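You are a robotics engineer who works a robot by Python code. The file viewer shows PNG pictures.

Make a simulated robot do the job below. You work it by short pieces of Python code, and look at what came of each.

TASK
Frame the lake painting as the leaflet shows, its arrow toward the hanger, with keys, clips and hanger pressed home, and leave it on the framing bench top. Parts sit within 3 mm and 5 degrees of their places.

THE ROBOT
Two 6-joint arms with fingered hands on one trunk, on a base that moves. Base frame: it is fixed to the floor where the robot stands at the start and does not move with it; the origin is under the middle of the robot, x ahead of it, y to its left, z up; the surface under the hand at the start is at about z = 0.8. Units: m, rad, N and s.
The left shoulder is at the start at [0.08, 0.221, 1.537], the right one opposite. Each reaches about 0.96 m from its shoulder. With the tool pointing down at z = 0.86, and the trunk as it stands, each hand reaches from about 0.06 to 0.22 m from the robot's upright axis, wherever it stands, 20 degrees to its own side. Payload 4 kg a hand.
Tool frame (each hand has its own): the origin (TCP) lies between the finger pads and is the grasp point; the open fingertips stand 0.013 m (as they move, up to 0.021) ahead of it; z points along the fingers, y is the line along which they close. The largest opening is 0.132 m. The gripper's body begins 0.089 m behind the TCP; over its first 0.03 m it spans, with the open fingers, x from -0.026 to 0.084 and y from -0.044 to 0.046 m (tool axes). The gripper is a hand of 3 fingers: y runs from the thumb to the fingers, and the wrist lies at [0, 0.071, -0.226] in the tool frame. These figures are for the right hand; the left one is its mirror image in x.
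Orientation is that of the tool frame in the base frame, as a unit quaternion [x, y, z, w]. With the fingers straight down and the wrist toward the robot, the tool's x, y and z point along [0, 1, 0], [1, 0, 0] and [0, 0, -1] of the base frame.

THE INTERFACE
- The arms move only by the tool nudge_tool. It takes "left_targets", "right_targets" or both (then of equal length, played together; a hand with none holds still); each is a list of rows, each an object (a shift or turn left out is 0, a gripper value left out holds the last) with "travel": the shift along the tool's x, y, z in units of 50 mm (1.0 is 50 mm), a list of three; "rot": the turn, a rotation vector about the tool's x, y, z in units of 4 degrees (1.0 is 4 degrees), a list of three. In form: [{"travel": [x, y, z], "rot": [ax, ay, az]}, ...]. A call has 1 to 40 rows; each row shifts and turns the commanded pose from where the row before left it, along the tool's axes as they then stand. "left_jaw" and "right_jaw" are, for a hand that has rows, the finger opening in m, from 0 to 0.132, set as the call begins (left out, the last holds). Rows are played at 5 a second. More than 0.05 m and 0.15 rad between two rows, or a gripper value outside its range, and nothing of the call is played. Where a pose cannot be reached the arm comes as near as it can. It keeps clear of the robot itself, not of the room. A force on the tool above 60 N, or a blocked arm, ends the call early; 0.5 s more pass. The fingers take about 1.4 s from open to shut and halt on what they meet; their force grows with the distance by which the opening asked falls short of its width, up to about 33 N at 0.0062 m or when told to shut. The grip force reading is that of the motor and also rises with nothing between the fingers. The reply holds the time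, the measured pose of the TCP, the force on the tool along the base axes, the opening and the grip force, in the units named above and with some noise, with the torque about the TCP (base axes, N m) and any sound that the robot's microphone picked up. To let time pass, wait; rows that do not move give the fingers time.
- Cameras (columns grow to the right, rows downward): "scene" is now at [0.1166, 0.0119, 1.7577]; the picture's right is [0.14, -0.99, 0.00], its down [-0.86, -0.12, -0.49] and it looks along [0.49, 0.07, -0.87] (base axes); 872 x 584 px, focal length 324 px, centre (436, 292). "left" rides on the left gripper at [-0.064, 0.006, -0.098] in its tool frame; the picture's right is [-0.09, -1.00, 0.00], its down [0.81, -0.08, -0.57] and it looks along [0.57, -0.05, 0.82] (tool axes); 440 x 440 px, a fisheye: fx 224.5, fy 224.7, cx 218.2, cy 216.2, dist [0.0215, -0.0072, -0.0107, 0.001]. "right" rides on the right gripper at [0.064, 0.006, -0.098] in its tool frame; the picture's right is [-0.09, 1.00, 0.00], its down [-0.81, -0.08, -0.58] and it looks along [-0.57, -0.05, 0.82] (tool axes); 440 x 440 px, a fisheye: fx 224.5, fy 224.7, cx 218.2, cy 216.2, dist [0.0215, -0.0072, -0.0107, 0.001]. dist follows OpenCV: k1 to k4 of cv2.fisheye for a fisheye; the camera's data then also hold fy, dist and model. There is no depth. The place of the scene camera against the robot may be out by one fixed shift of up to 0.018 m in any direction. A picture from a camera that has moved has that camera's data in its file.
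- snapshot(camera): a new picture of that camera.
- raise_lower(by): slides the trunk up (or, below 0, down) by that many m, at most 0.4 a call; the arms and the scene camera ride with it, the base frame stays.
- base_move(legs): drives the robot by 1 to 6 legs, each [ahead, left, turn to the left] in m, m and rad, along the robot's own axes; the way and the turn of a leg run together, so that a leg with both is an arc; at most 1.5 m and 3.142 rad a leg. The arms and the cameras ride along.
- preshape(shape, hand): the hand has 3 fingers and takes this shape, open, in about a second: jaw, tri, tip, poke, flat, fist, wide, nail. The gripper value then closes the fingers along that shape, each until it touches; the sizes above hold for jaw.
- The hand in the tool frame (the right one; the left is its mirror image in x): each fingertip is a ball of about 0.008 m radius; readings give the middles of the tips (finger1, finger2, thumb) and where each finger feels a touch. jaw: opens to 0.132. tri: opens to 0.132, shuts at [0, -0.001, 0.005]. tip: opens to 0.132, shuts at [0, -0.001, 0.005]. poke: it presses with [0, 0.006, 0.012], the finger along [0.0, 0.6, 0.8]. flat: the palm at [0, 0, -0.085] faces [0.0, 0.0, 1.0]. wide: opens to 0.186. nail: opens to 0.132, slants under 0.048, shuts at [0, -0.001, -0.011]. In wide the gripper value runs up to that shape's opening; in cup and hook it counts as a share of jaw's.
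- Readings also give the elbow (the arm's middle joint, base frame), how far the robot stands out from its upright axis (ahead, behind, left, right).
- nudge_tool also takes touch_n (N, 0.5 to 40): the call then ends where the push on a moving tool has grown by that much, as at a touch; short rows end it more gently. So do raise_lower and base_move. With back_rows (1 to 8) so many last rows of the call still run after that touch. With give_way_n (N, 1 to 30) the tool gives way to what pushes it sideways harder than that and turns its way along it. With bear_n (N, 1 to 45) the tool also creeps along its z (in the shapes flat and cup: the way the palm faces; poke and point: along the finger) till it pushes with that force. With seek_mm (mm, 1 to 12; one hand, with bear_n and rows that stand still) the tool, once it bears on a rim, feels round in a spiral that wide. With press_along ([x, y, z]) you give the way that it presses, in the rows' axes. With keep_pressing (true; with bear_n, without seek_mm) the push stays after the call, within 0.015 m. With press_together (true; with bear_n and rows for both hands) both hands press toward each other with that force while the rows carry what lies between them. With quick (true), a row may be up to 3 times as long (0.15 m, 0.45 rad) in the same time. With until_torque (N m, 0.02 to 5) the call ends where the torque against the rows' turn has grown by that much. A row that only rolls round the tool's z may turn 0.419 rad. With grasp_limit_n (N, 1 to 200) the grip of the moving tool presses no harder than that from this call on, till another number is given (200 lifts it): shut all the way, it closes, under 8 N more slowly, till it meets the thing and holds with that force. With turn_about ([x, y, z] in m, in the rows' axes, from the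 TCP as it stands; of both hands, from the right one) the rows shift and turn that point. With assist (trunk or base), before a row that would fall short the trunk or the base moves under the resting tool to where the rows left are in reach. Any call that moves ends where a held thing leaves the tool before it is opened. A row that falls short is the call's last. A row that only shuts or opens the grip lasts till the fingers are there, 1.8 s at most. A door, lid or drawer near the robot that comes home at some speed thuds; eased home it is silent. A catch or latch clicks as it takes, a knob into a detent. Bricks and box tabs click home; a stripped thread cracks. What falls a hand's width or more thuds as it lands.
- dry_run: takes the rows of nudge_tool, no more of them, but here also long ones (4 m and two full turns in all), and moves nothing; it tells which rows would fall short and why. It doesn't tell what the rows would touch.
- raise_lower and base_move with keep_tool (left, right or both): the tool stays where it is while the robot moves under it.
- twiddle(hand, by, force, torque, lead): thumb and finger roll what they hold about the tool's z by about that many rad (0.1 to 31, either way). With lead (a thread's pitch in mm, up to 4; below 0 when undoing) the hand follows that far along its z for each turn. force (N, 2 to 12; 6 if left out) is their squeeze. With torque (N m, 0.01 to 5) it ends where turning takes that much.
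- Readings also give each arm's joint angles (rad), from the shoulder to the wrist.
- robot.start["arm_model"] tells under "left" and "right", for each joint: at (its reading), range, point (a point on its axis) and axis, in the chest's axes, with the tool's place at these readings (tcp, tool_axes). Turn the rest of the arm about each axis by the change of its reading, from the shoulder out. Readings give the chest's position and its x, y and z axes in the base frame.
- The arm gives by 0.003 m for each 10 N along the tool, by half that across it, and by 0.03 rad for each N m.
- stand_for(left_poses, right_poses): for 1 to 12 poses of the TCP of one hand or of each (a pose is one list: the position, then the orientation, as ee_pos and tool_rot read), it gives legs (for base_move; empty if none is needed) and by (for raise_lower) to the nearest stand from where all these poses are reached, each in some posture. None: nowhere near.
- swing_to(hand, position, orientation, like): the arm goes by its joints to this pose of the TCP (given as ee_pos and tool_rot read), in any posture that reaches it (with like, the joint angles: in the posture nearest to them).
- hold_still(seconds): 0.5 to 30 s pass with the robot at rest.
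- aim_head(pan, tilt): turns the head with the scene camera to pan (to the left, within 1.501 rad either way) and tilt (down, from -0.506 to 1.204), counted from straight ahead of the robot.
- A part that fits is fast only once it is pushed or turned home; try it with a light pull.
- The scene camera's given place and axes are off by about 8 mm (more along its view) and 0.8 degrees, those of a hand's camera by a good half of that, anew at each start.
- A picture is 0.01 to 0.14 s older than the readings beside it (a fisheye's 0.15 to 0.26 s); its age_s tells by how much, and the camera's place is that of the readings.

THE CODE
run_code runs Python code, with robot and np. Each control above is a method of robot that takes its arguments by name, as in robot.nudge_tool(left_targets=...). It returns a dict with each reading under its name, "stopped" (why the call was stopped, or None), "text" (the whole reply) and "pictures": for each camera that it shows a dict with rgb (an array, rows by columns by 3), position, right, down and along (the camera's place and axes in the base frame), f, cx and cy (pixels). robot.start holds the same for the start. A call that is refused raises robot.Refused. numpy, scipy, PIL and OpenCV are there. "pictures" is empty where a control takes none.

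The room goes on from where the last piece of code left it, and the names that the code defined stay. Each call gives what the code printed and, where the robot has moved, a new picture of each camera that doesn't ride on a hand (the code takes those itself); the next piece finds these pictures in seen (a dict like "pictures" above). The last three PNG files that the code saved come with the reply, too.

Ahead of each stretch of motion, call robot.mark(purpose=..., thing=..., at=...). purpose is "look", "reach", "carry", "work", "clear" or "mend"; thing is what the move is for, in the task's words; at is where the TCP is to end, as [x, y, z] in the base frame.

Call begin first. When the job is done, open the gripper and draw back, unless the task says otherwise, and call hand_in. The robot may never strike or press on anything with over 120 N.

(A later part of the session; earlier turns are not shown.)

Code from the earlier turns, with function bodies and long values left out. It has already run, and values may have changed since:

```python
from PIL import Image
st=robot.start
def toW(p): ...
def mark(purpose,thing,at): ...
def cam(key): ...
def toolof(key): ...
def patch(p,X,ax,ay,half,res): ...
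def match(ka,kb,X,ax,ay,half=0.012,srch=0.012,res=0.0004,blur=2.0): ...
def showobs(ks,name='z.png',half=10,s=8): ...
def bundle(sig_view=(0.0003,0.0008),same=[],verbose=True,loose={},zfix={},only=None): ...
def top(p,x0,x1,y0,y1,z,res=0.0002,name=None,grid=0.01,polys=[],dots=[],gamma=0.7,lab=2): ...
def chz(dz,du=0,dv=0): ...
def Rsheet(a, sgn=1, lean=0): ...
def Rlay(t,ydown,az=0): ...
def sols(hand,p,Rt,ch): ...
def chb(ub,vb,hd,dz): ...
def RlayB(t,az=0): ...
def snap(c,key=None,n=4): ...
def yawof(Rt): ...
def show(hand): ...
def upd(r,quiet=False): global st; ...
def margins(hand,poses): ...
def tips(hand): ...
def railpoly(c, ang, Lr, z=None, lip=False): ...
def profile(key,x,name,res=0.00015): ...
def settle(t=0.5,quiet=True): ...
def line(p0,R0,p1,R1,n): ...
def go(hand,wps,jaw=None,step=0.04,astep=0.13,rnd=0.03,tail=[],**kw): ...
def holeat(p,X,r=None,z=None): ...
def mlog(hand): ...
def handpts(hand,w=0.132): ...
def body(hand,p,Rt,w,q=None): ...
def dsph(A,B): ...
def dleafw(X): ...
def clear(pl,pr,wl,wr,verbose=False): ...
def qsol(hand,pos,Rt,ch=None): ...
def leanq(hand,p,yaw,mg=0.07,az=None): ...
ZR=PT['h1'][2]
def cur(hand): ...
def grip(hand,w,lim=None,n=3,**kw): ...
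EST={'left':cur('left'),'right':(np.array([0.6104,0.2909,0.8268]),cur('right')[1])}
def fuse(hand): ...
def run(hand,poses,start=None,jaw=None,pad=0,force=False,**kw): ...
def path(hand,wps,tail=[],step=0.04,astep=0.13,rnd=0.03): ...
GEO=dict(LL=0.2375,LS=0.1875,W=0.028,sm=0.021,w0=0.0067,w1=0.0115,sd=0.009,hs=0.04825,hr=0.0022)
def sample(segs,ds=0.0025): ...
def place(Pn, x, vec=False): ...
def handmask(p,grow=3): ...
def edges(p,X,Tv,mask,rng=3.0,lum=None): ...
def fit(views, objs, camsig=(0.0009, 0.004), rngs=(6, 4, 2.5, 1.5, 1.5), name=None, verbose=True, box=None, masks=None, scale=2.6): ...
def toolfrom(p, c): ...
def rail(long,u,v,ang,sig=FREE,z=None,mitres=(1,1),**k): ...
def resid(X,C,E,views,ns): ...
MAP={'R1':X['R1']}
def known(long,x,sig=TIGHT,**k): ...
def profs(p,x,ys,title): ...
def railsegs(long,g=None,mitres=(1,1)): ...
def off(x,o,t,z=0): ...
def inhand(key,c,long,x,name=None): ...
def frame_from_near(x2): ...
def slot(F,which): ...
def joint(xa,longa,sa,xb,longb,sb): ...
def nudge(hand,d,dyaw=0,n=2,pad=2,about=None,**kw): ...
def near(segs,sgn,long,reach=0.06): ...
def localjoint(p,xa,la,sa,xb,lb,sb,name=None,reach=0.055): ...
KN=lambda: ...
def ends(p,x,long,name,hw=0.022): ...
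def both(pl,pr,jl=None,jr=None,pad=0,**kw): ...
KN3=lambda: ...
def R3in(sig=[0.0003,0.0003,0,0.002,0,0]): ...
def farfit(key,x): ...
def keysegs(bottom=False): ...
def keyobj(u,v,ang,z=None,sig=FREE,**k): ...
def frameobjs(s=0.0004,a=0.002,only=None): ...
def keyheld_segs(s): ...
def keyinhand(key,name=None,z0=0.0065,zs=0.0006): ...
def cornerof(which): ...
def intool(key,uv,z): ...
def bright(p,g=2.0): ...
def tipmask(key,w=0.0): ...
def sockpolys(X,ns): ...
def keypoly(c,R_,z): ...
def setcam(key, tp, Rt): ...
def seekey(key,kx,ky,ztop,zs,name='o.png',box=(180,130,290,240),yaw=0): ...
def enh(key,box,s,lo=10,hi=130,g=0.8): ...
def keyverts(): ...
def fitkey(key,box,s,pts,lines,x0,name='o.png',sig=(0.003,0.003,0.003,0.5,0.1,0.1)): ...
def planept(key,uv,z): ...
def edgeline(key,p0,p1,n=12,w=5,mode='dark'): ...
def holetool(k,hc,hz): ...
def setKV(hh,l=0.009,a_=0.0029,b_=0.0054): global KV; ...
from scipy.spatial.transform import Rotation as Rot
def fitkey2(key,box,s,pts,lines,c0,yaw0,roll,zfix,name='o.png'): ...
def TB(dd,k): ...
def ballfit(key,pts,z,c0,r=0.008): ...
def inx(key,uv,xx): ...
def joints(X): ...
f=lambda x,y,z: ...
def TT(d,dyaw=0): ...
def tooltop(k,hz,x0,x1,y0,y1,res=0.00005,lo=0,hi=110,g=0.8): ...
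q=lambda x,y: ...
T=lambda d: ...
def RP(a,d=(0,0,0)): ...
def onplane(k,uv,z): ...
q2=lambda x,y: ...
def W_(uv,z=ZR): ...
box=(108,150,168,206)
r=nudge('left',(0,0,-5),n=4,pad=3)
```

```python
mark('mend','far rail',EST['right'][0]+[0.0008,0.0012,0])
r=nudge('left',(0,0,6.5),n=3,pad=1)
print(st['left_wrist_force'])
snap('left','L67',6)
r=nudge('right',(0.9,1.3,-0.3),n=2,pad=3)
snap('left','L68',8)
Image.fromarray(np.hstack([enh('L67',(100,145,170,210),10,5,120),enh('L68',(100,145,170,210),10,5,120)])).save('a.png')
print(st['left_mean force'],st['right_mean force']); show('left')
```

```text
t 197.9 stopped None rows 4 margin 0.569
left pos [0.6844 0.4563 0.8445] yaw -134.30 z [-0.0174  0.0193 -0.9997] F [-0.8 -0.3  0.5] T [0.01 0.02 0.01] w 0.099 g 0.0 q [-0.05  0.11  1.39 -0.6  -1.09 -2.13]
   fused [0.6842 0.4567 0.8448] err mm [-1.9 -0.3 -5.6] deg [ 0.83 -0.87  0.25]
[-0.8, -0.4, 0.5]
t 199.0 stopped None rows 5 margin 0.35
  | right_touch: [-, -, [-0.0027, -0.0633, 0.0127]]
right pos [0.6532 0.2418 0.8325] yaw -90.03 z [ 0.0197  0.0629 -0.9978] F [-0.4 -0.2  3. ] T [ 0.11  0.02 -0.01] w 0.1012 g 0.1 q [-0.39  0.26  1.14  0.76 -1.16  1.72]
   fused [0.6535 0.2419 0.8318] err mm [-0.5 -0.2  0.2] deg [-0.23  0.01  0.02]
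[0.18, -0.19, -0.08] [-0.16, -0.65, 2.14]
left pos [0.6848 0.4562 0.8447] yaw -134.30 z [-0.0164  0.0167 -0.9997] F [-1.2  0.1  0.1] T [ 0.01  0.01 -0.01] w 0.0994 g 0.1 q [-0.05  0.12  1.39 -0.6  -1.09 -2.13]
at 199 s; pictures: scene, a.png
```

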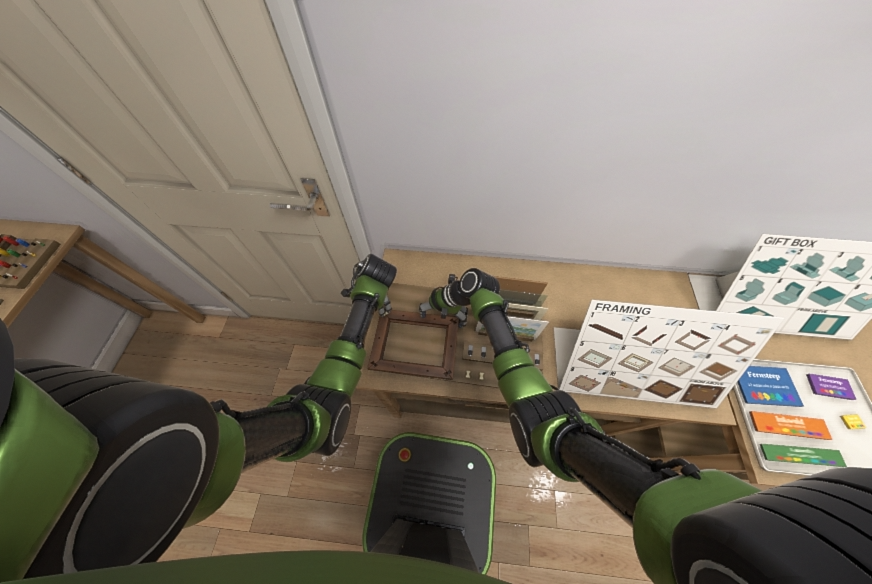

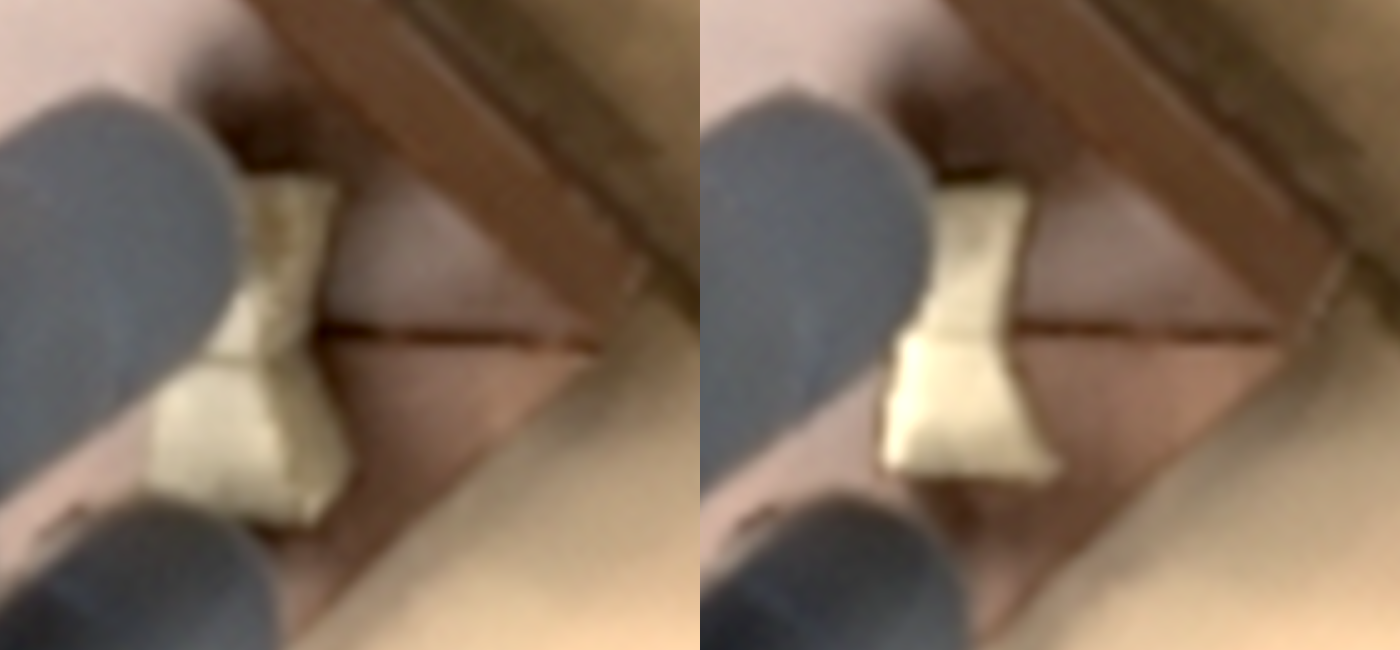

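```python
tp,Rt=toolof('L68')
kc=planept('L68',(125.4,178.8),(tp[2]-ZR-0.0015)); print('key top centre in tool',kc)
p,Rt0=EST['left']
K=p+Rt0@(kc*1e-3); print('K',K)
R1=Rt0@Rot.from_euler('y',5,degrees=True).as_matrix()
ball=np.array([-0.0124,0.0575,0.0052])
p1=np.array([K[0],K[1],ZR+0.0015+0.0076+0.0015])-R1@ball
print(p,p1)
mark('work','bow-tie key',p1-[0,0,0.003])
pm=p+(p1-p)*[0.8,0.8,0.3]
poses=line(p,Rt0,pm,R1,2)+line(pm,R1,p1,R1,1)
r=run('left',poses,pad=1)
snap('left','L69',4)
r=run('left',[EST['left']]*10,bear_n=25,press_along=[float(x) for x in R1.T@[0,0,-1]])
snap('left','L70',4)
Image.fromarray(np.hstack([enh('L69',(90,135,160,200),10,5,120),enh('L70',(90,135,160,200),10,5,120)])).save('a.png')
print(r['text'])
```

```text
key top centre in tool [-0.232  54.6826 19.7214]
K [0.6456 0.418  0.825 ]
[0.6842 0.4567 0.8448] [0.6943 0.4508 0.8405]
t 200.0 stopped None rows 4 margin 0.575
left pos [0.6938 0.451  0.8406] yaw -134.20 z [ 0.0429 -0.0447 -0.9981] F [-0.1 -0.5  0. ] T [-0.   -0.01  0.02] w 0.0995 g 0.1 q [-0.03  0.11  1.38 -0.55 -1.01 -2.11]
   fused [0.6944 0.4511 0.841 ] err mm [0.1 0.3 0.5] deg [-0.13  0.1   0.03]
t 202.6 stopped None rows 10 margin 0.574
  | left_touch: [[-0.0158, 0.0634, 0.0139], -, -]
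  | heard: snap
left pos [0.6973 0.4509 0.8356] yaw -134.88 z [ 0.0135 -0.0687 -0.9975] F [ 0.8  4.1 26. ] T [-0.84  1.44 -0.2 ] w 0.1002 g 0.1 q [-0.01  0.14  1.33 -0.51 -1.01 -2.14]
   fused [0.6979 0.452  0.8353] err mm [ 3.5  1.1 -5.3] deg [-1.36  1.83 -0.62]
time: 202.6
left_ee_pos: [0.6408, 0.5281, 0.8356]
left_tool_rot: [0.944, -0.327, 0.021, 0.028]
left_wrist_force: [0.3, 4.2, 26.0]
left_mean force: [-0.13, 3.51, 19.99]
left_torque: [-1.0, 1.33, -0.2]
left_width: 0.1002
left_finger_force: 0.1
left_shape: tip
left_fingertips: [[-0.0117, 0.0599, 0.0056], [0.0122, 0.058, 0.0042], [-0.0005, -0.0588, 0.0043]]
left_touch: [[-0.0158, 0.0634, 0.0139], -, -]
left_joint angles: [-0.012, 0.14, 0.0, 1.332, -0.506, -1.007, -2.145]
left_elbow: [0.2584, 0.452, 1.1353]
right_ee_pos: [0.6193, 0.3165, 0.8322]
right_tool_rot: [0.998, 0.057, 0.008, -0.031]
right_wrist_force: [0.2, -0.1, 0.9]
right_mean force: [0.07, -0.08, 1.03]
right_torque: [0.05, 0.04, 0.01]
right_width: 0.1014
right_finger_force: 0.0
right_shape: jaw
right_fingertips: [[0.0117, 0.0585, 0.0041], [-0.0119, 0.0586, 0.0063], [0.0003, -0.059, 0.0038]]
right_touch: [-, -, [-0.0013, -0.0602, 0.0118]]
right_joint angles: [-0.391, 0.265, 0.0, 1.131, 0.761, -1.162, 1.723]
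right_elbow: [0.3349, 0.0723, 1.1516]
left joints allow a turn about the tool's z of: [0.524, -5.411]
trunk travel left (down, up): [-0.754, 0.086]
robot x, y, heading: [0.1135, 0.2176, 0.114]
stands out: [0.621, 0.29, 0.324, 0.314]
chest position: [0.1148, 0.216, 1.5021]
chest axes: [[0.9936, 0.1129, -0.0002], [-0.1129, 0.9936, 0.0], [0.0002, 0.0001, 1.0]]
head pan, tilt: [0.138, 1.052]
heard: snap
at 203 s; pictures: scene, a.png
```

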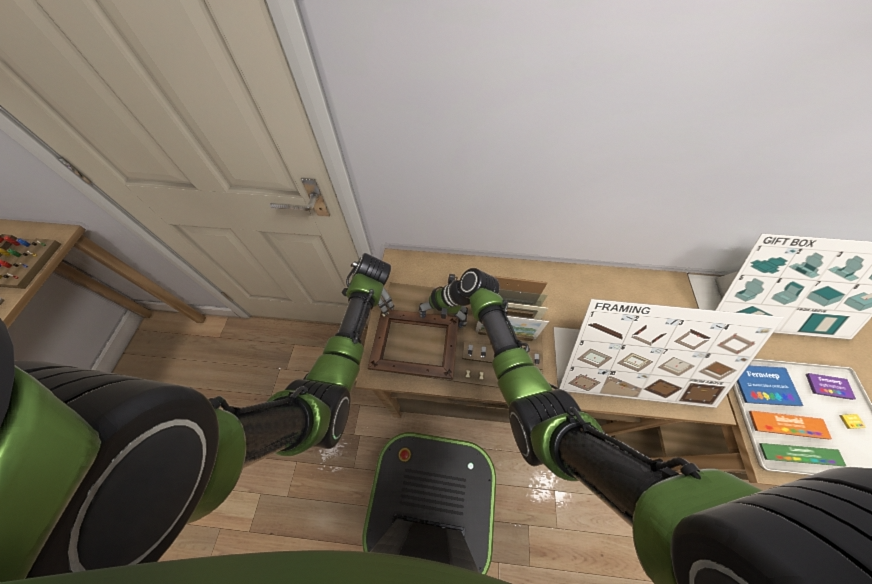

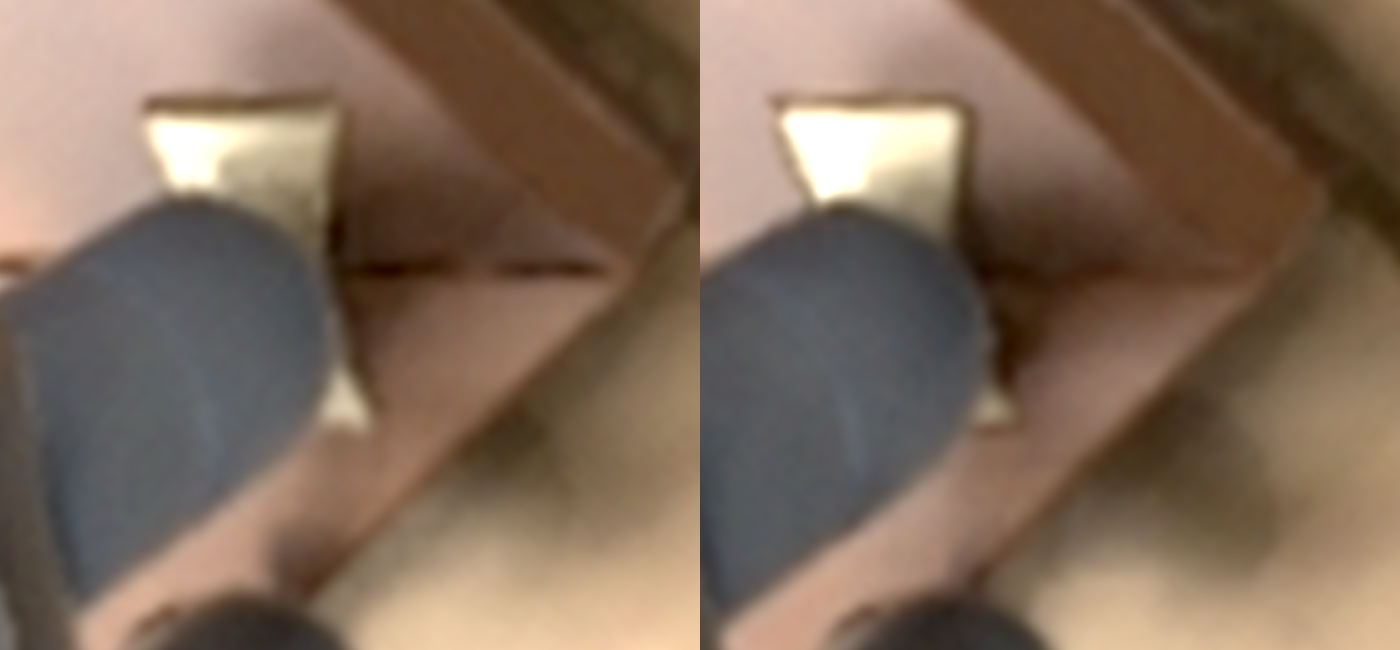

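```python
snap('right','R30',10); snap('scene','S33',6)
print(MAP); print(GEO)
```

```text
{'R1': array([ 0.5723,  0.2059,  0.8238, -1.5835,  0.    ,  0.    ]), 'R2': array([0.4941, 0.3126, 0.8238, 3.1537, 0.    , 0.    ]), 'R3': array([0.5703, 0.4173, 0.8238, 1.5829, 0.    , 0.    ]), 'R4': array([0.6496, 0.3144, 0.8238, 0.0133, 0.    , 0.    ])}
{'LL': 0.2375, 'LS': 0.1875, 'W': 0.028, 'sm': 0.021, 'w0': 0.0067, 'w1': 0.0115, 'sd': 0.009, 'hs': 0.04825, 'hr': 0.0022}
at 203 s; pictures: none, as the robot has not moved
```

```python
MAP['R1']=np.array([0.5721,0.2062,ZR,np.radians(-89.8),0,0]); MAP['R2']=np.array([0.4934,0.3119,ZR,np.radians(180.4),0,0])
MAP['R3']=np.array([0.5712,0.4175,ZR,np.radians(90.8),0,0]); MAP['R4']=np.array([0.6503,0.3150,ZR,np.radians(0.8),0,0])
X,C,E=fit(['R30'],frameobjs(0.0012,0.01),name='a.png',scale=2.4)
joints(X)
a=top(C['R30'],0.615,0.675,0.18,0.25,ZR,res=0.0001,gamma=0.6)
b=top(C['R30'],0.47,0.53,0.18,0.25,ZR,res=0.0001,gamma=0.6)
Image.fromarray(np.hstack([a,b])).save('b.png')
```

```text
cam R30 d mm [ 1.43 -0.16 -0.47] deg [ 0.13 -0.09 -0.25]
  R1 [0.572  0.2069 0.8238] yaw -89.13  n 152 mad 0.30
  R2 [0.4929 0.3122 0.8238] yaw 180.54  n 173 mad 0.20
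  R3 [0.5699 0.4174 0.8238] yaw 90.70  n 59 mad 0.14
  R4 [0.6497 0.3144 0.8238] yaw 0.78  n 181 mad 0.25
NL [0.4919 0.4158] d [-1.74 -0.6 ] gap -1.64 slide -0.82 ang 0.16
NR [0.4939 0.2074] d [-1.65 -1.82] gap 0.08 slide -2.45 ang 0.33
FR [0.6506 0.2097] d [-0.53  1.6 ] gap 0.77 slide 1.49 ang -0.09
FL [0.6481 0.4179] d [-1.31  0.82] gap -1.51 slide 0.32 ang 0.07
at 203 s; pictures: a.png, b.png
```

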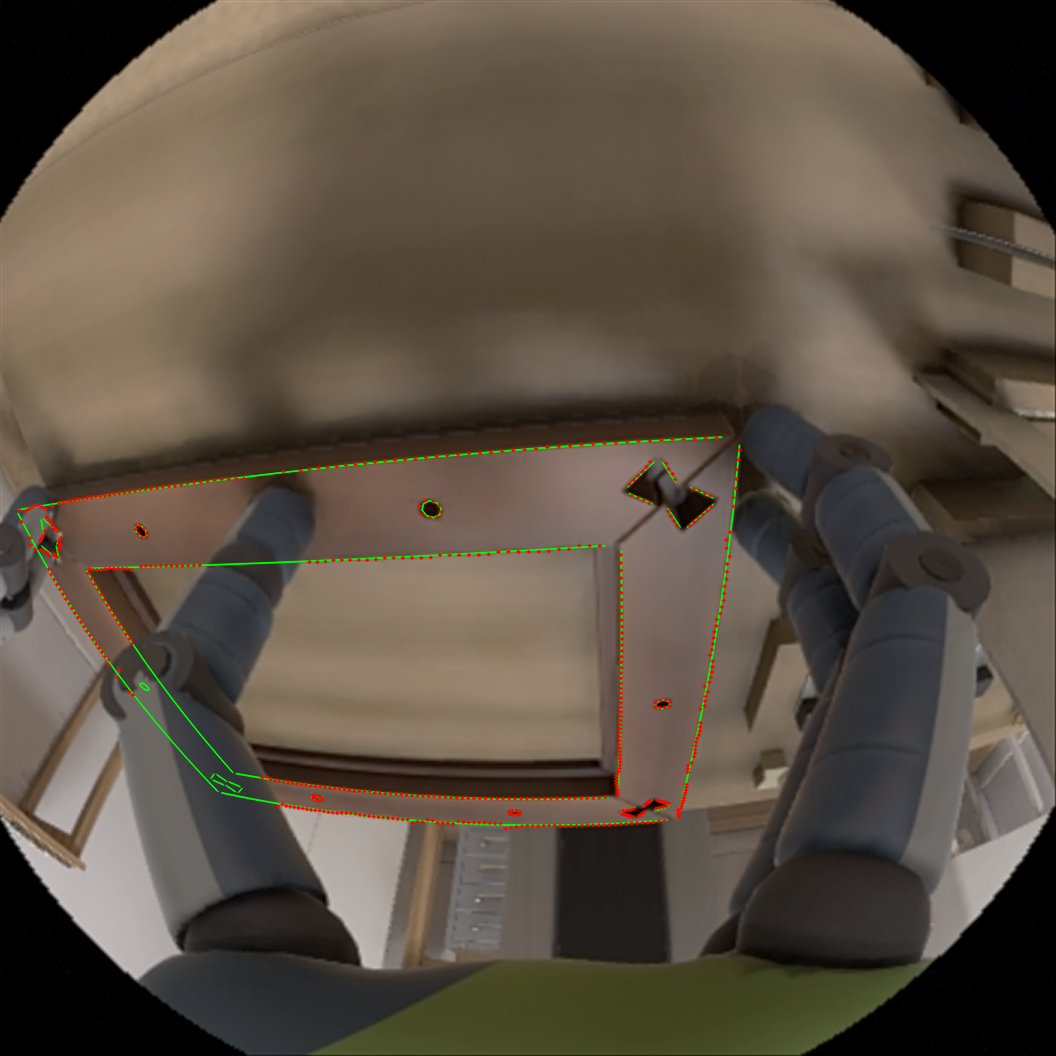

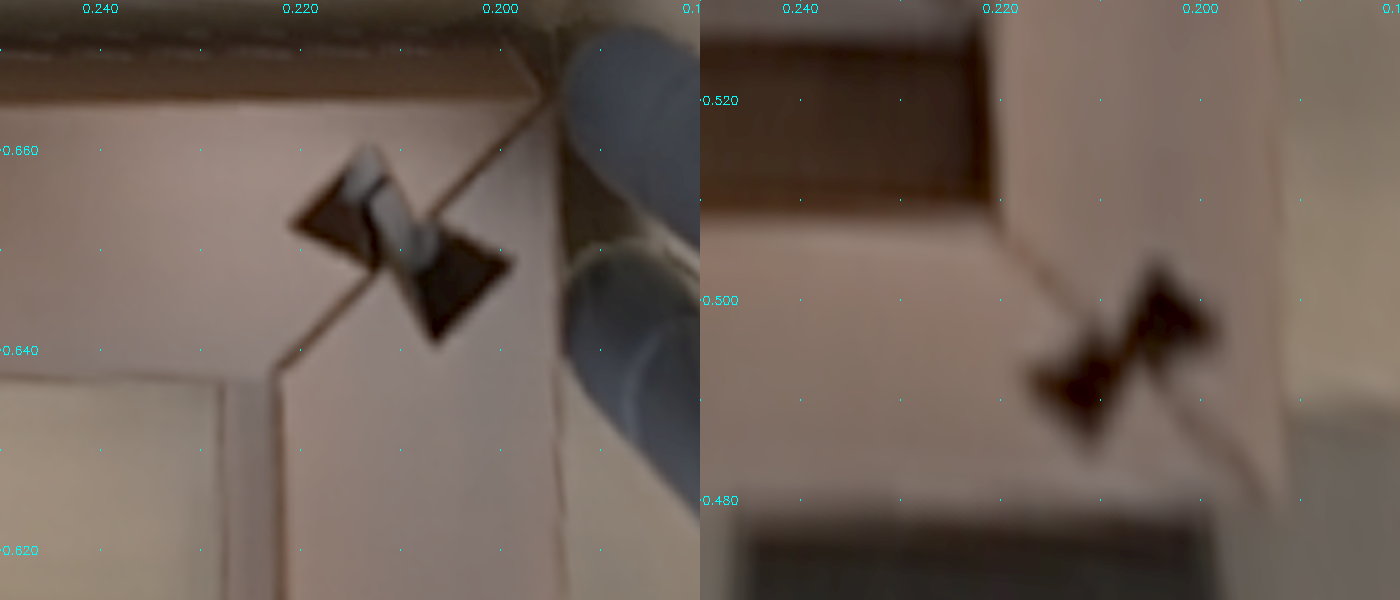

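```python
mark('work','short rail',EST['right'][0]+[-0.0005,0.0016,0.001])
r=nudge('right',(-0.5,1.6,1.0),n=2,pad=3)
snap('right','R31',10)
X,C,E=fit(['R31'],frameobjs(0.0012,0.01,only=['R1','R4','R2']),scale=2.4)
for w in ('FR','NR'):
    a_,la,sa,b_,lb,sb=cornerof(w); print(w,joint(X[a_],la,sa,X[b_],lb,sb))
a=top(C['R31'],0.625,0.675,0.185,0.235,ZR,res=0.00006,gamma=0.6)
Image.fromarray(a).save('b.png')
```

```text
t 204.8 stopped None rows 5 margin 0.346
right pos [0.6538 0.2428 0.8329] yaw -90.03 z [ 0.0196  0.0609 -0.998 ] F [-0.4 -0.3 -0.1] T [ 0.04 -0.   -0.02] w 0.1014 g 0.2 q [-0.39  0.27  1.13  0.76 -1.16  1.73]
   fused [0.6536 0.2428 0.8328] err mm [ 0.1 -0.9  0.2] deg [-0.15 -0.05 -0.06]
 cam R31 d mm [ 0.04  0.14 -0.63] deg [ 0.15 -0.08 -0.2 ]
  R1 [0.5722 0.2069 0.8238] yaw -88.90  n 153 mad 0.32
  R2 [0.4935 0.3119 0.8238] yaw 180.73  n 174 mad 0.21
  R4 [0.65   0.3141 0.8238] yaw 0.84  n 176 mad 0.24
FR {'c': array([0.6509, 0.2097, 0.8238]), 'd': array([-0.45,  0.99]), 'gap': 0.4, 'slide': 1.01, 'ang': -0.26, 'm': array([-0.719,  0.695,  0.   ])}
NR {'c': array([0.4945, 0.2071, 0.8238]), 'd': array([-2.38, -1.8 ]), 'gap': -0.46, 'slide': -2.95, 'ang': 0.37, 'm': array([0.6957, 0.7183, 0.    ])}
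at 205 s; pictures: scene, b.png
```

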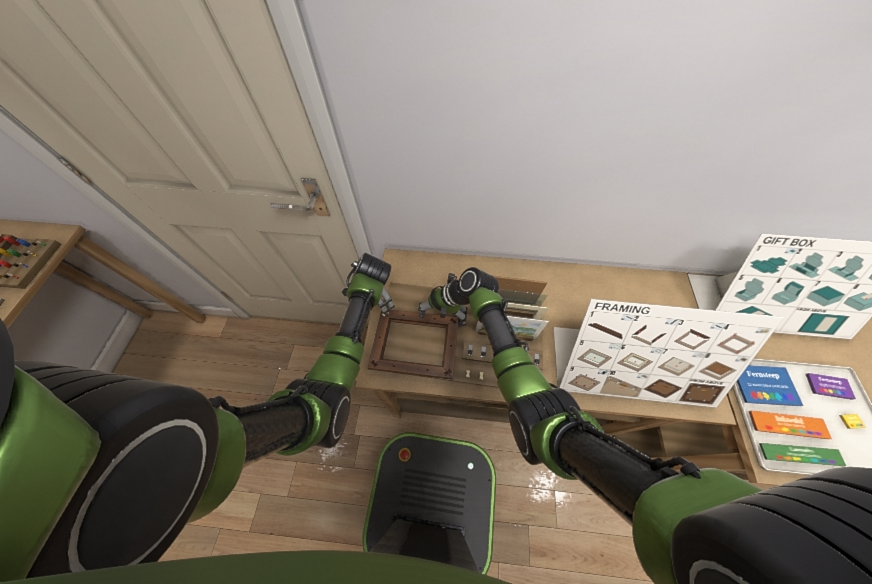

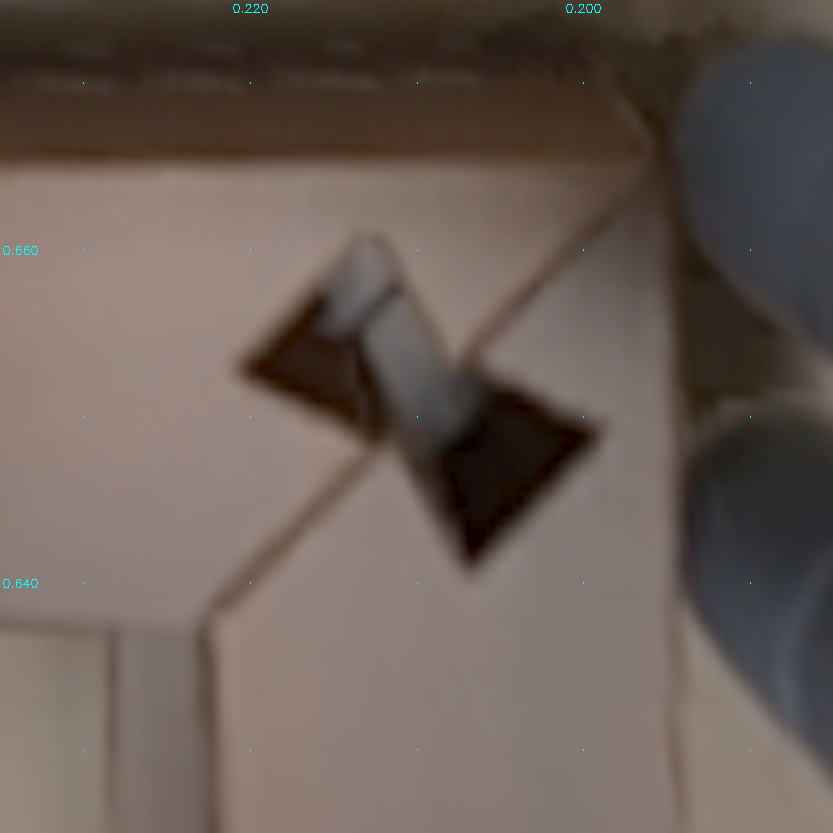

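```python
def jointview(key,w,c=None,name='b.png',only=None,res=0.00006,half=0.025):
    a_,la,sa,b_,lb,sb=cornerof(w)
    X,C,E=fit([key],frameobjs(0.0012,0.01,only=only or [a_,b_]),verbose=True)
    J=joint(X[a_],la,sa,X[b_],lb,sb); print(w,J)
    c=J['c']; im=top(C[key],c[0]-half,c[0]+half,c[1]-half,c[1]+half,ZR,res=res,gamma=0.6)
    if name: Image.fromarray(im).save(name)
    return X,C,J
r=nudge('right',(-0.9,1.1,0),n=2,pad=3)
snap('right','R32',10)
X,C,J=jointview('R32','FR',only=['R1','R4','R2'])
```

```text
t 206.0 stopped None rows 5 margin 0.348
  | right_touch: [-, [-0.0122, 0.0517, 0.0049], [0.0005, -0.0589, 0.013]]
right pos [0.6519 0.2435 0.8329] yaw -90.03 z [ 0.0196  0.0609 -0.998 ] F [-0.1 -1.3  0.2] T [ 0.03  0.01 -0.01] w 0.1002 g 0.0 q [-0.4   0.27  1.13  0.76 -1.16  1.73]
   fused [0.6516 0.2437 0.8323] err mm [-0.9 -1.1 -0.3] deg [0.06 0.02 0.05]
 cam R32 d mm [0.59 0.1  0.04] deg [ 0.1  -0.13 -0.25]
  R1 [0.5715 0.2072 0.8238] yaw -88.81  n 150 mad 0.33
  R2 [0.4934 0.3116 0.8238] yaw 180.80  n 173 mad 0.26
  R4 [0.6498 0.3142 0.8238] yaw 0.91  n 171 mad 0.21
FR {'c': array([0.6505, 0.21  , 0.8238]), 'd': array([0.2 , 0.68]), 'gap': 0.62, 'slide': 0.32, 'ang': -0.28, 'm': array([-0.72 ,  0.694,  0.   ])}
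at 206 s; pictures: scene, b.png
```

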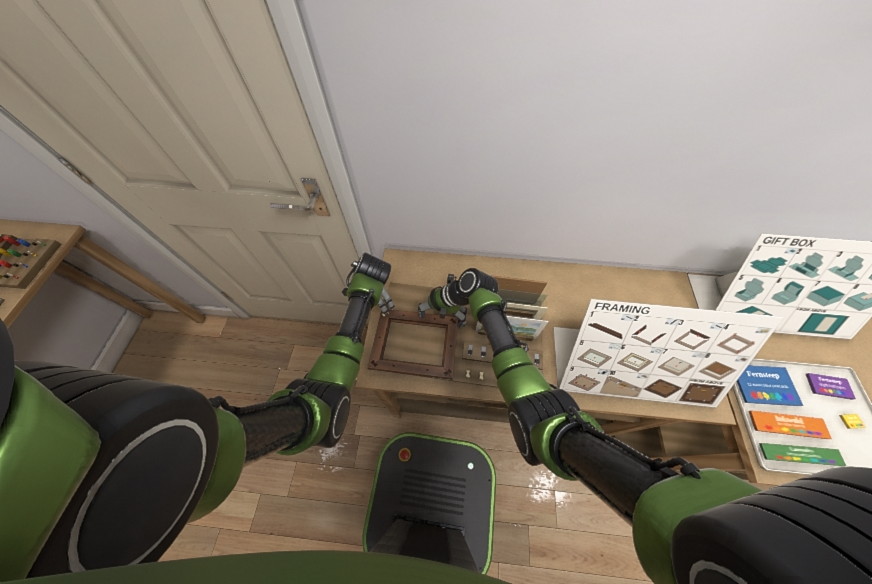

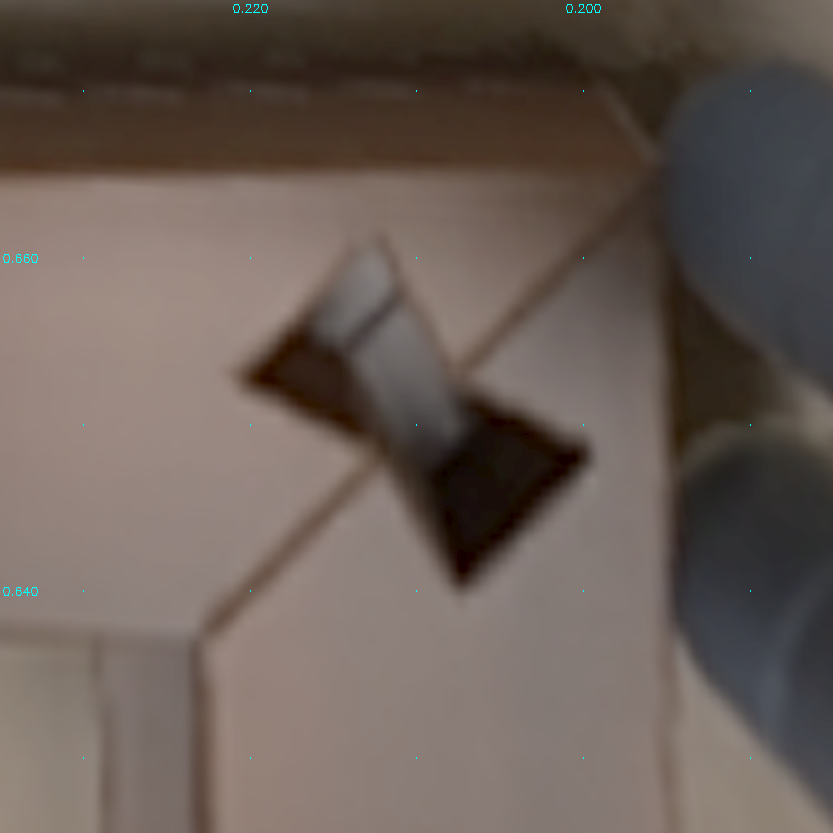

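```python
p,Rt=EST['left']
# the commanded pose lies below the measured one by the arm's give
mark('clear','bow-tie key',p+[0,0,0.03])
r=robot.nudge_tool(left_targets=[{'travel':[float(x) for x in Rt.T@np.array([0,0,dz])/0.05]} for dz in (0.005,0.005,0.006,0.012,0.014)]+[{'travel':[0,0,0]}]*2); upd(r)
show('left'); EST['left']=fuse('left'); print(EST['left'])
snap('right','R33',10); snap('left','L71',6)
X,C,J=jointview('R33','FR',only=['R1','R4','R2'])
Image.fromarray(cam('L71')['rgb']).resize((880,880),Image.LANCZOS).save('a.png')
```

```text
t 207.5 stopped None
  | right_touch: [-, [-0.0118, 0.0514, 0.0056], [-0.0022, -0.0609, 0.0127]]
left pos [0.6939 0.4493 0.8671] yaw -134.41 z [ 0.0446 -0.0456 -0.998 ] F [ 0.2 -0.3 -0.3] T [0.01 0.01 0.01] w 0.0994 g 0.1 q [-0.03  0.09  1.48 -0.53 -1.08 -2.15]
(array([0.6939, 0.45  , 0.8664]), array([[ 0.7142, -0.6985,  0.0448],
       [-0.6971, -0.7156, -0.0444],
       [ 0.063 ,  0.0005, -0.998 ]]))
 cam R33 d mm [ 0.31 -0.02 -0.5 ] deg [ 0.24 -0.07 -0.21]
  R1 [0.5718 0.2073 0.8238] yaw -88.63  n 151 mad 0.33
  R2 [0.4928 0.3115 0.8238] yaw 180.58  n 175 mad 0.19
  R4 [0.6506 0.3143 0.8238] yaw 0.86  n 186 mad 0.19
FR {'c': array([0.651 , 0.2102, 0.8238]), 'd': array([0.67, 0.34]), 'gap': 0.71, 'slide': -0.25, 'ang': -0.5, 'm': array([-0.7207,  0.6932,  0.    ])}
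at 208 s; pictures: scene, b.png, a.png
```

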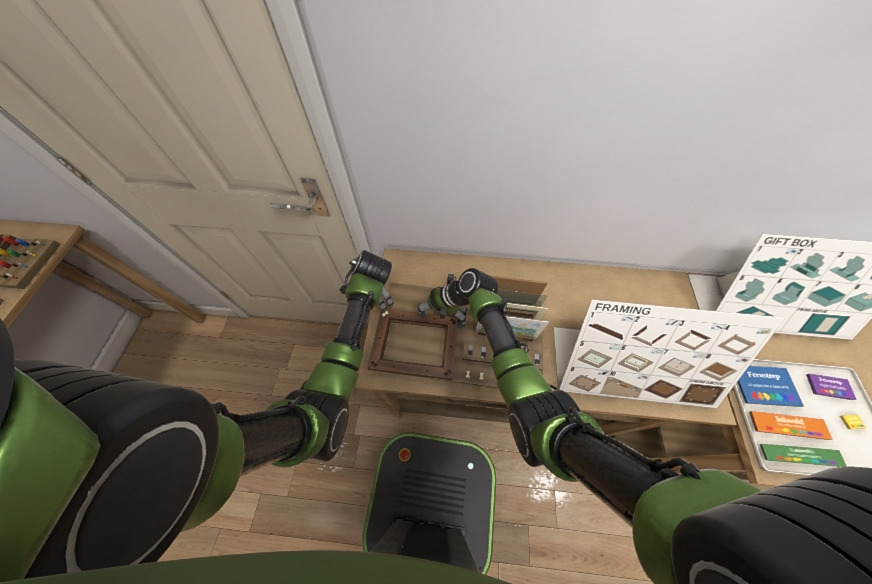

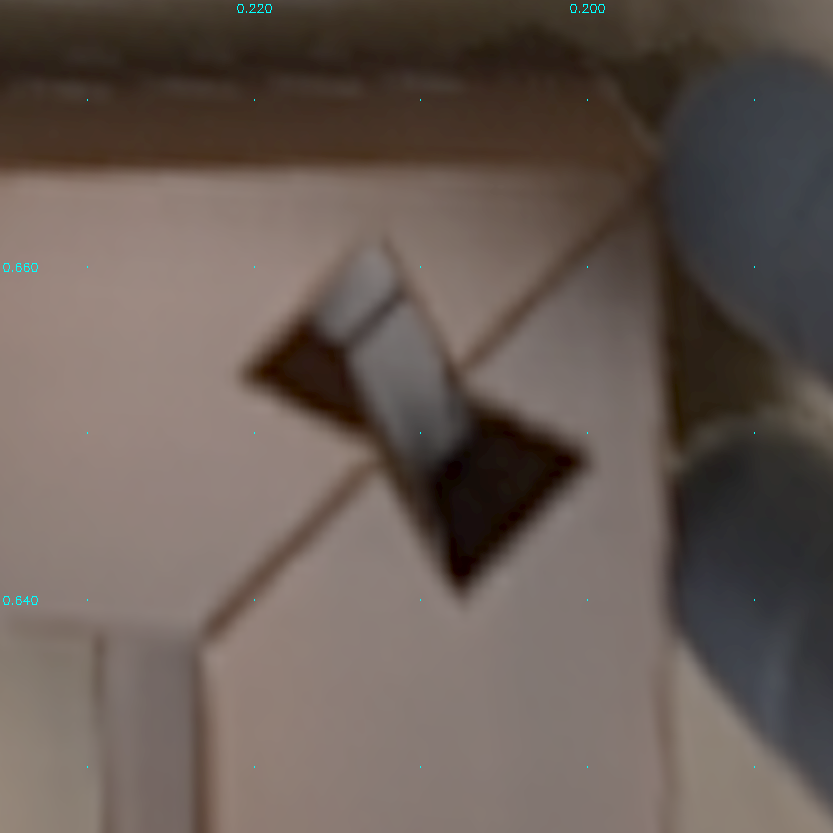

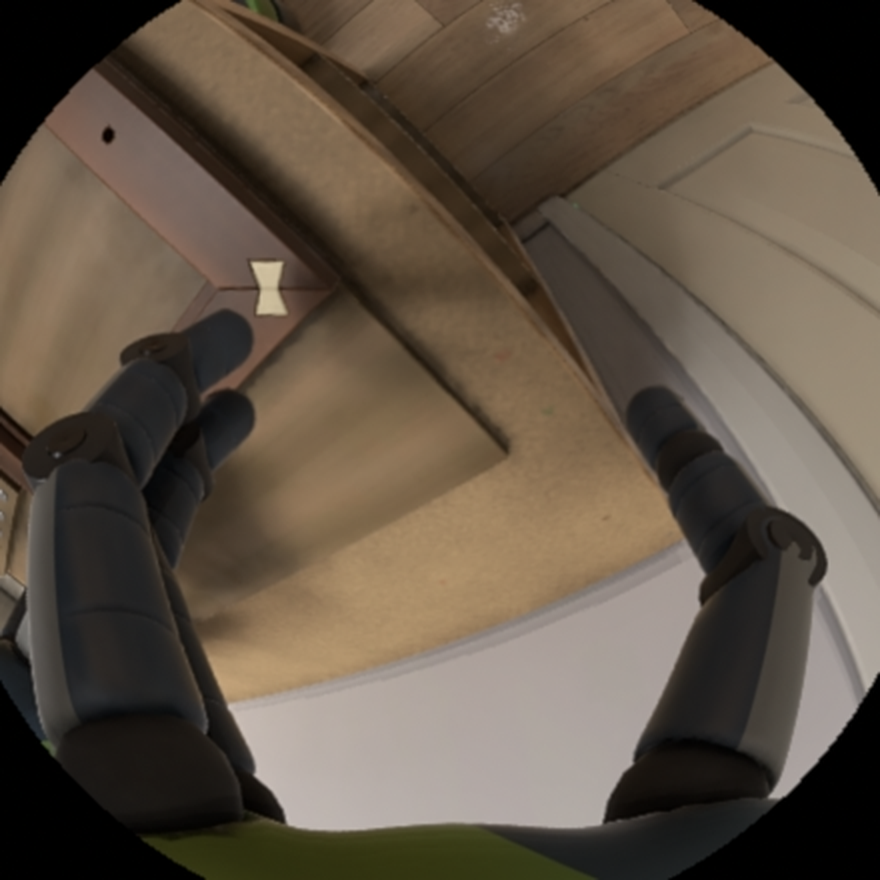

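```python
mark('work','short rail',EST['right'][0]+[0.0007,0.0003,0.0006])
r=nudge('right',(0.8,0.2,0.7),n=1,pad=3)
snap('right','R34',10)
X,C,J=jointview('R34','FR',only=['R1','R4','R2'])
```

```text
t 209.3 stopped None rows 4 margin 0.354
right pos [0.6541 0.2451 0.8343] yaw -90.14 z [ 0.0196  0.0609 -0.998 ] F [0.5 1.  0. ] T [-0.02  0.01  0.03] w 0.1 g 0.1 q [-0.4   0.26  1.14  0.76 -1.16  1.74]
   fused [0.6534 0.2445 0.8333] err mm [ 0.1 -0.5 -0. ] deg [-0.1   0.03 -0.11]
 cam R34 d mm [ 0.08 -0.22  0.39] deg [ 0.2  -0.23 -0.19]
  R1 [0.5715 0.2075 0.8238] yaw -88.43  n 150 mad 0.35
  R2 [0.4938 0.3117 0.8238] yaw 180.66  n 172 mad 0.29
  R4 [0.6504 0.3143 0.8238] yaw 0.95  n 186 mad 0.19
FR {'c': array([0.6508, 0.2104, 0.8238]), 'd': array([ 0.91, -0.06]), 'gap': 0.59, 'slide': -0.7, 'ang': -0.62, 'm': array([-0.7225,  0.6914,  0.    ])}
at 209 s; pictures: scene, b.png
```

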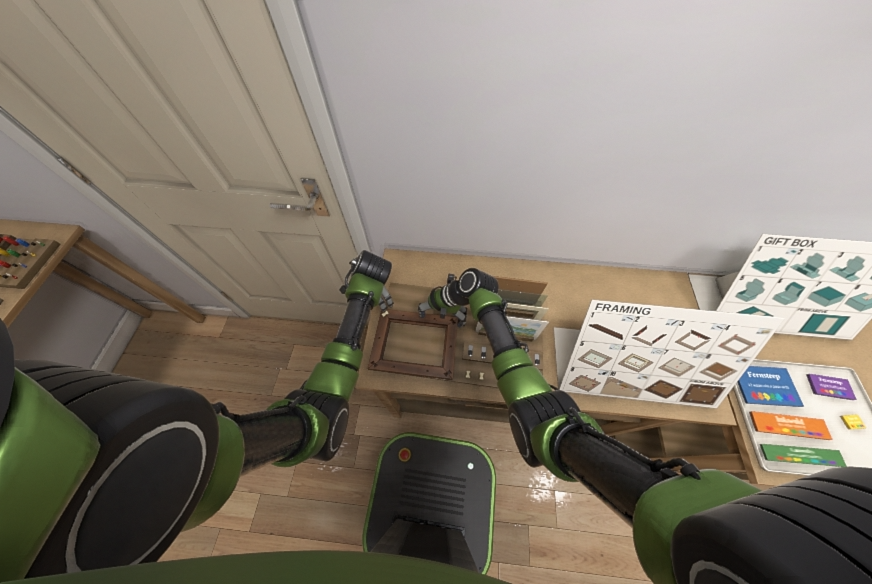

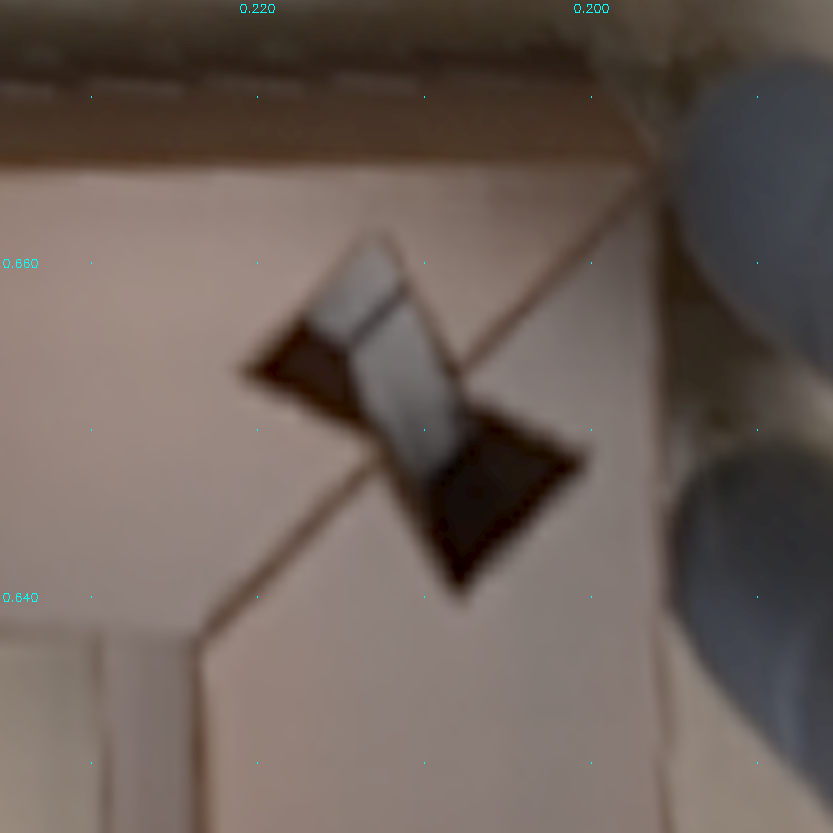

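```python
p,Rt=EST['right']
mark('work','far rail',p+[-0.001,-0.0004,-0.002])
r=run('right',[(p+[0,-0.0003,-0.0022],Rt),(p+[0,-0.0003,-0.0022],Rt),(p+[-0.0011,-0.0003,-0.0022],Rt)],pad=3)
snap('right','R35',10)
X,C,J=jointview('R35','FR',only=['R1','R4','R2'])
```

```text
t 210.6 stopped None rows 6 margin 0.347
  | right_touch: [-, -, [-0.0033, -0.0632, 0.0122]]
right pos [0.6534 0.2439 0.8313] yaw -90.25 z [ 0.0222  0.0687 -0.9974] F [-0.1  0.2  3.1] T [ 0.2   0.02 -0.04] w 0.1005 g 0.1 q [-0.39  0.26  1.14  0.76 -1.16  1.73]
   fused [0.6528 0.2443 0.8315] err mm [ 0.5 -0.4  0.4] deg [ 0.51 -0.08 -0.05]
 cam R35 d mm [ 0.57 -0.46 -0.96] deg [ 0.04 -0.05 -0.23]
  R1 [0.5716 0.2076 0.8238] yaw -88.41  n 151 mad 0.28
  R2 [0.4929 0.3116 0.8238] yaw 180.57  n 175 mad 0.17
  R4 [0.6503 0.3147 0.8238] yaw 1.03  n 186 mad 0.21
FR {'c': array([0.6509, 0.2107, 0.8238]), 'd': array([0.89, 0.2 ]), 'gap': 0.76, 'slide': -0.51, 'ang': -0.56, 'm': array([-0.7231,  0.6907,  0.    ])}
at 211 s; pictures: scene, b.png
```

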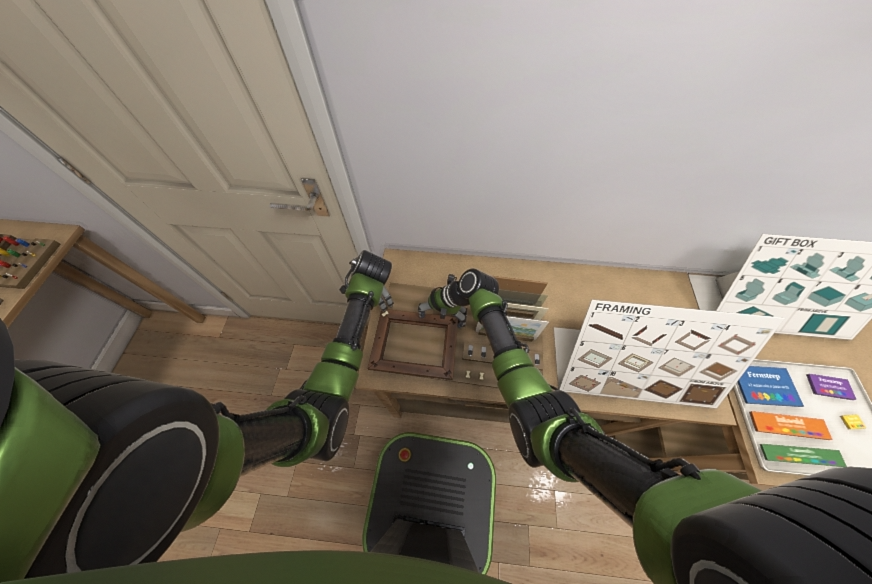

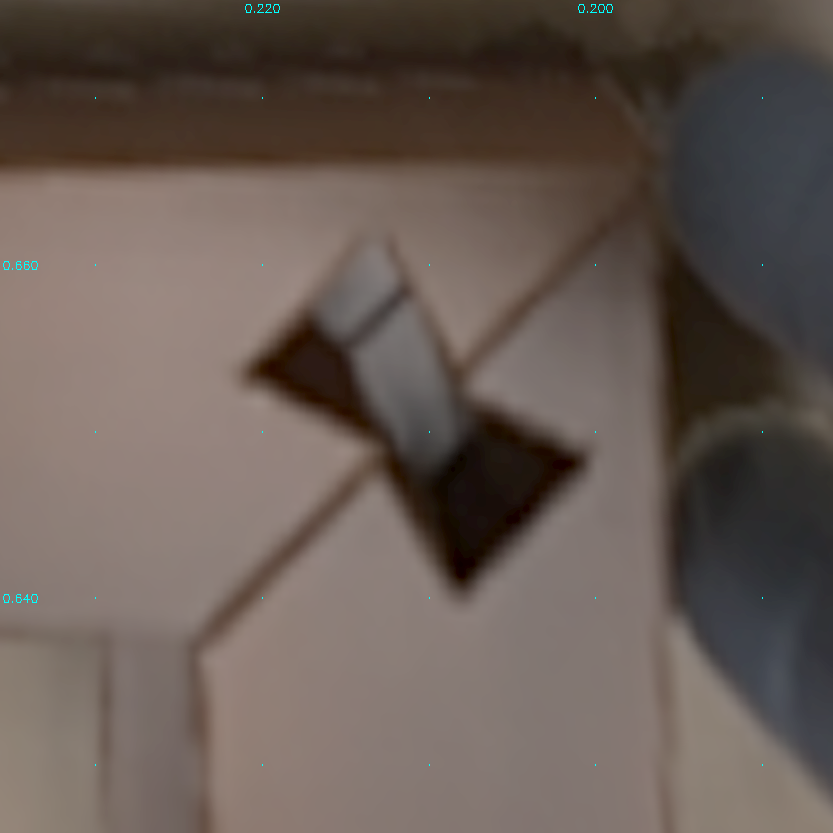

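```python
r=nudge('right',(-1.3,-0.3,0.4),n=1,pad=3)
snap('right','R36',10)
X,C,J=jointview('R36','FR',only=['R1','R4','R2']); print(st['right_mean force'])
```

```text
t 211.5 stopped None rows 4 margin 0.358
  | right_touch: [-, -, [-0.0046, -0.0641, 0.0123]]
right pos [0.6509 0.2448 0.8319] yaw -90.25 z [ 0.022   0.0667 -0.9975] F [1.3 0.  2.2] T [ 0.11 -0.02 -0.09] w 0.1001 g 0.1 q [-0.4   0.26  1.14  0.76 -1.16  1.73]
   fused [0.6513 0.2441 0.8317] err mm [ 0.3 -0.2  0.3] deg [-0.14  0.04 -0.09]
 cam R36 d mm [ 0.14  0.11 -0.82] deg [ 0.14 -0.08 -0.28]
  R1 [0.572  0.2072 0.8238] yaw -88.52  n 152 mad 0.26
  R2 [0.493  0.3115 0.8238] yaw 180.69  n 175 mad 0.20
  R4 [0.6506 0.3143 0.8238] yaw 0.95  n 187 mad 0.18
FR {'c': array([0.6511, 0.2102, 0.8238]), 'd': array([0.63, 0.35]), 'gap': 0.69, 'slide': -0.22, 'ang': -0.53, 'm': array([-0.7219,  0.692 ,  0.    ])}
[1.39, 0.29, 2.08]
at 212 s; pictures: scene, b.png
```

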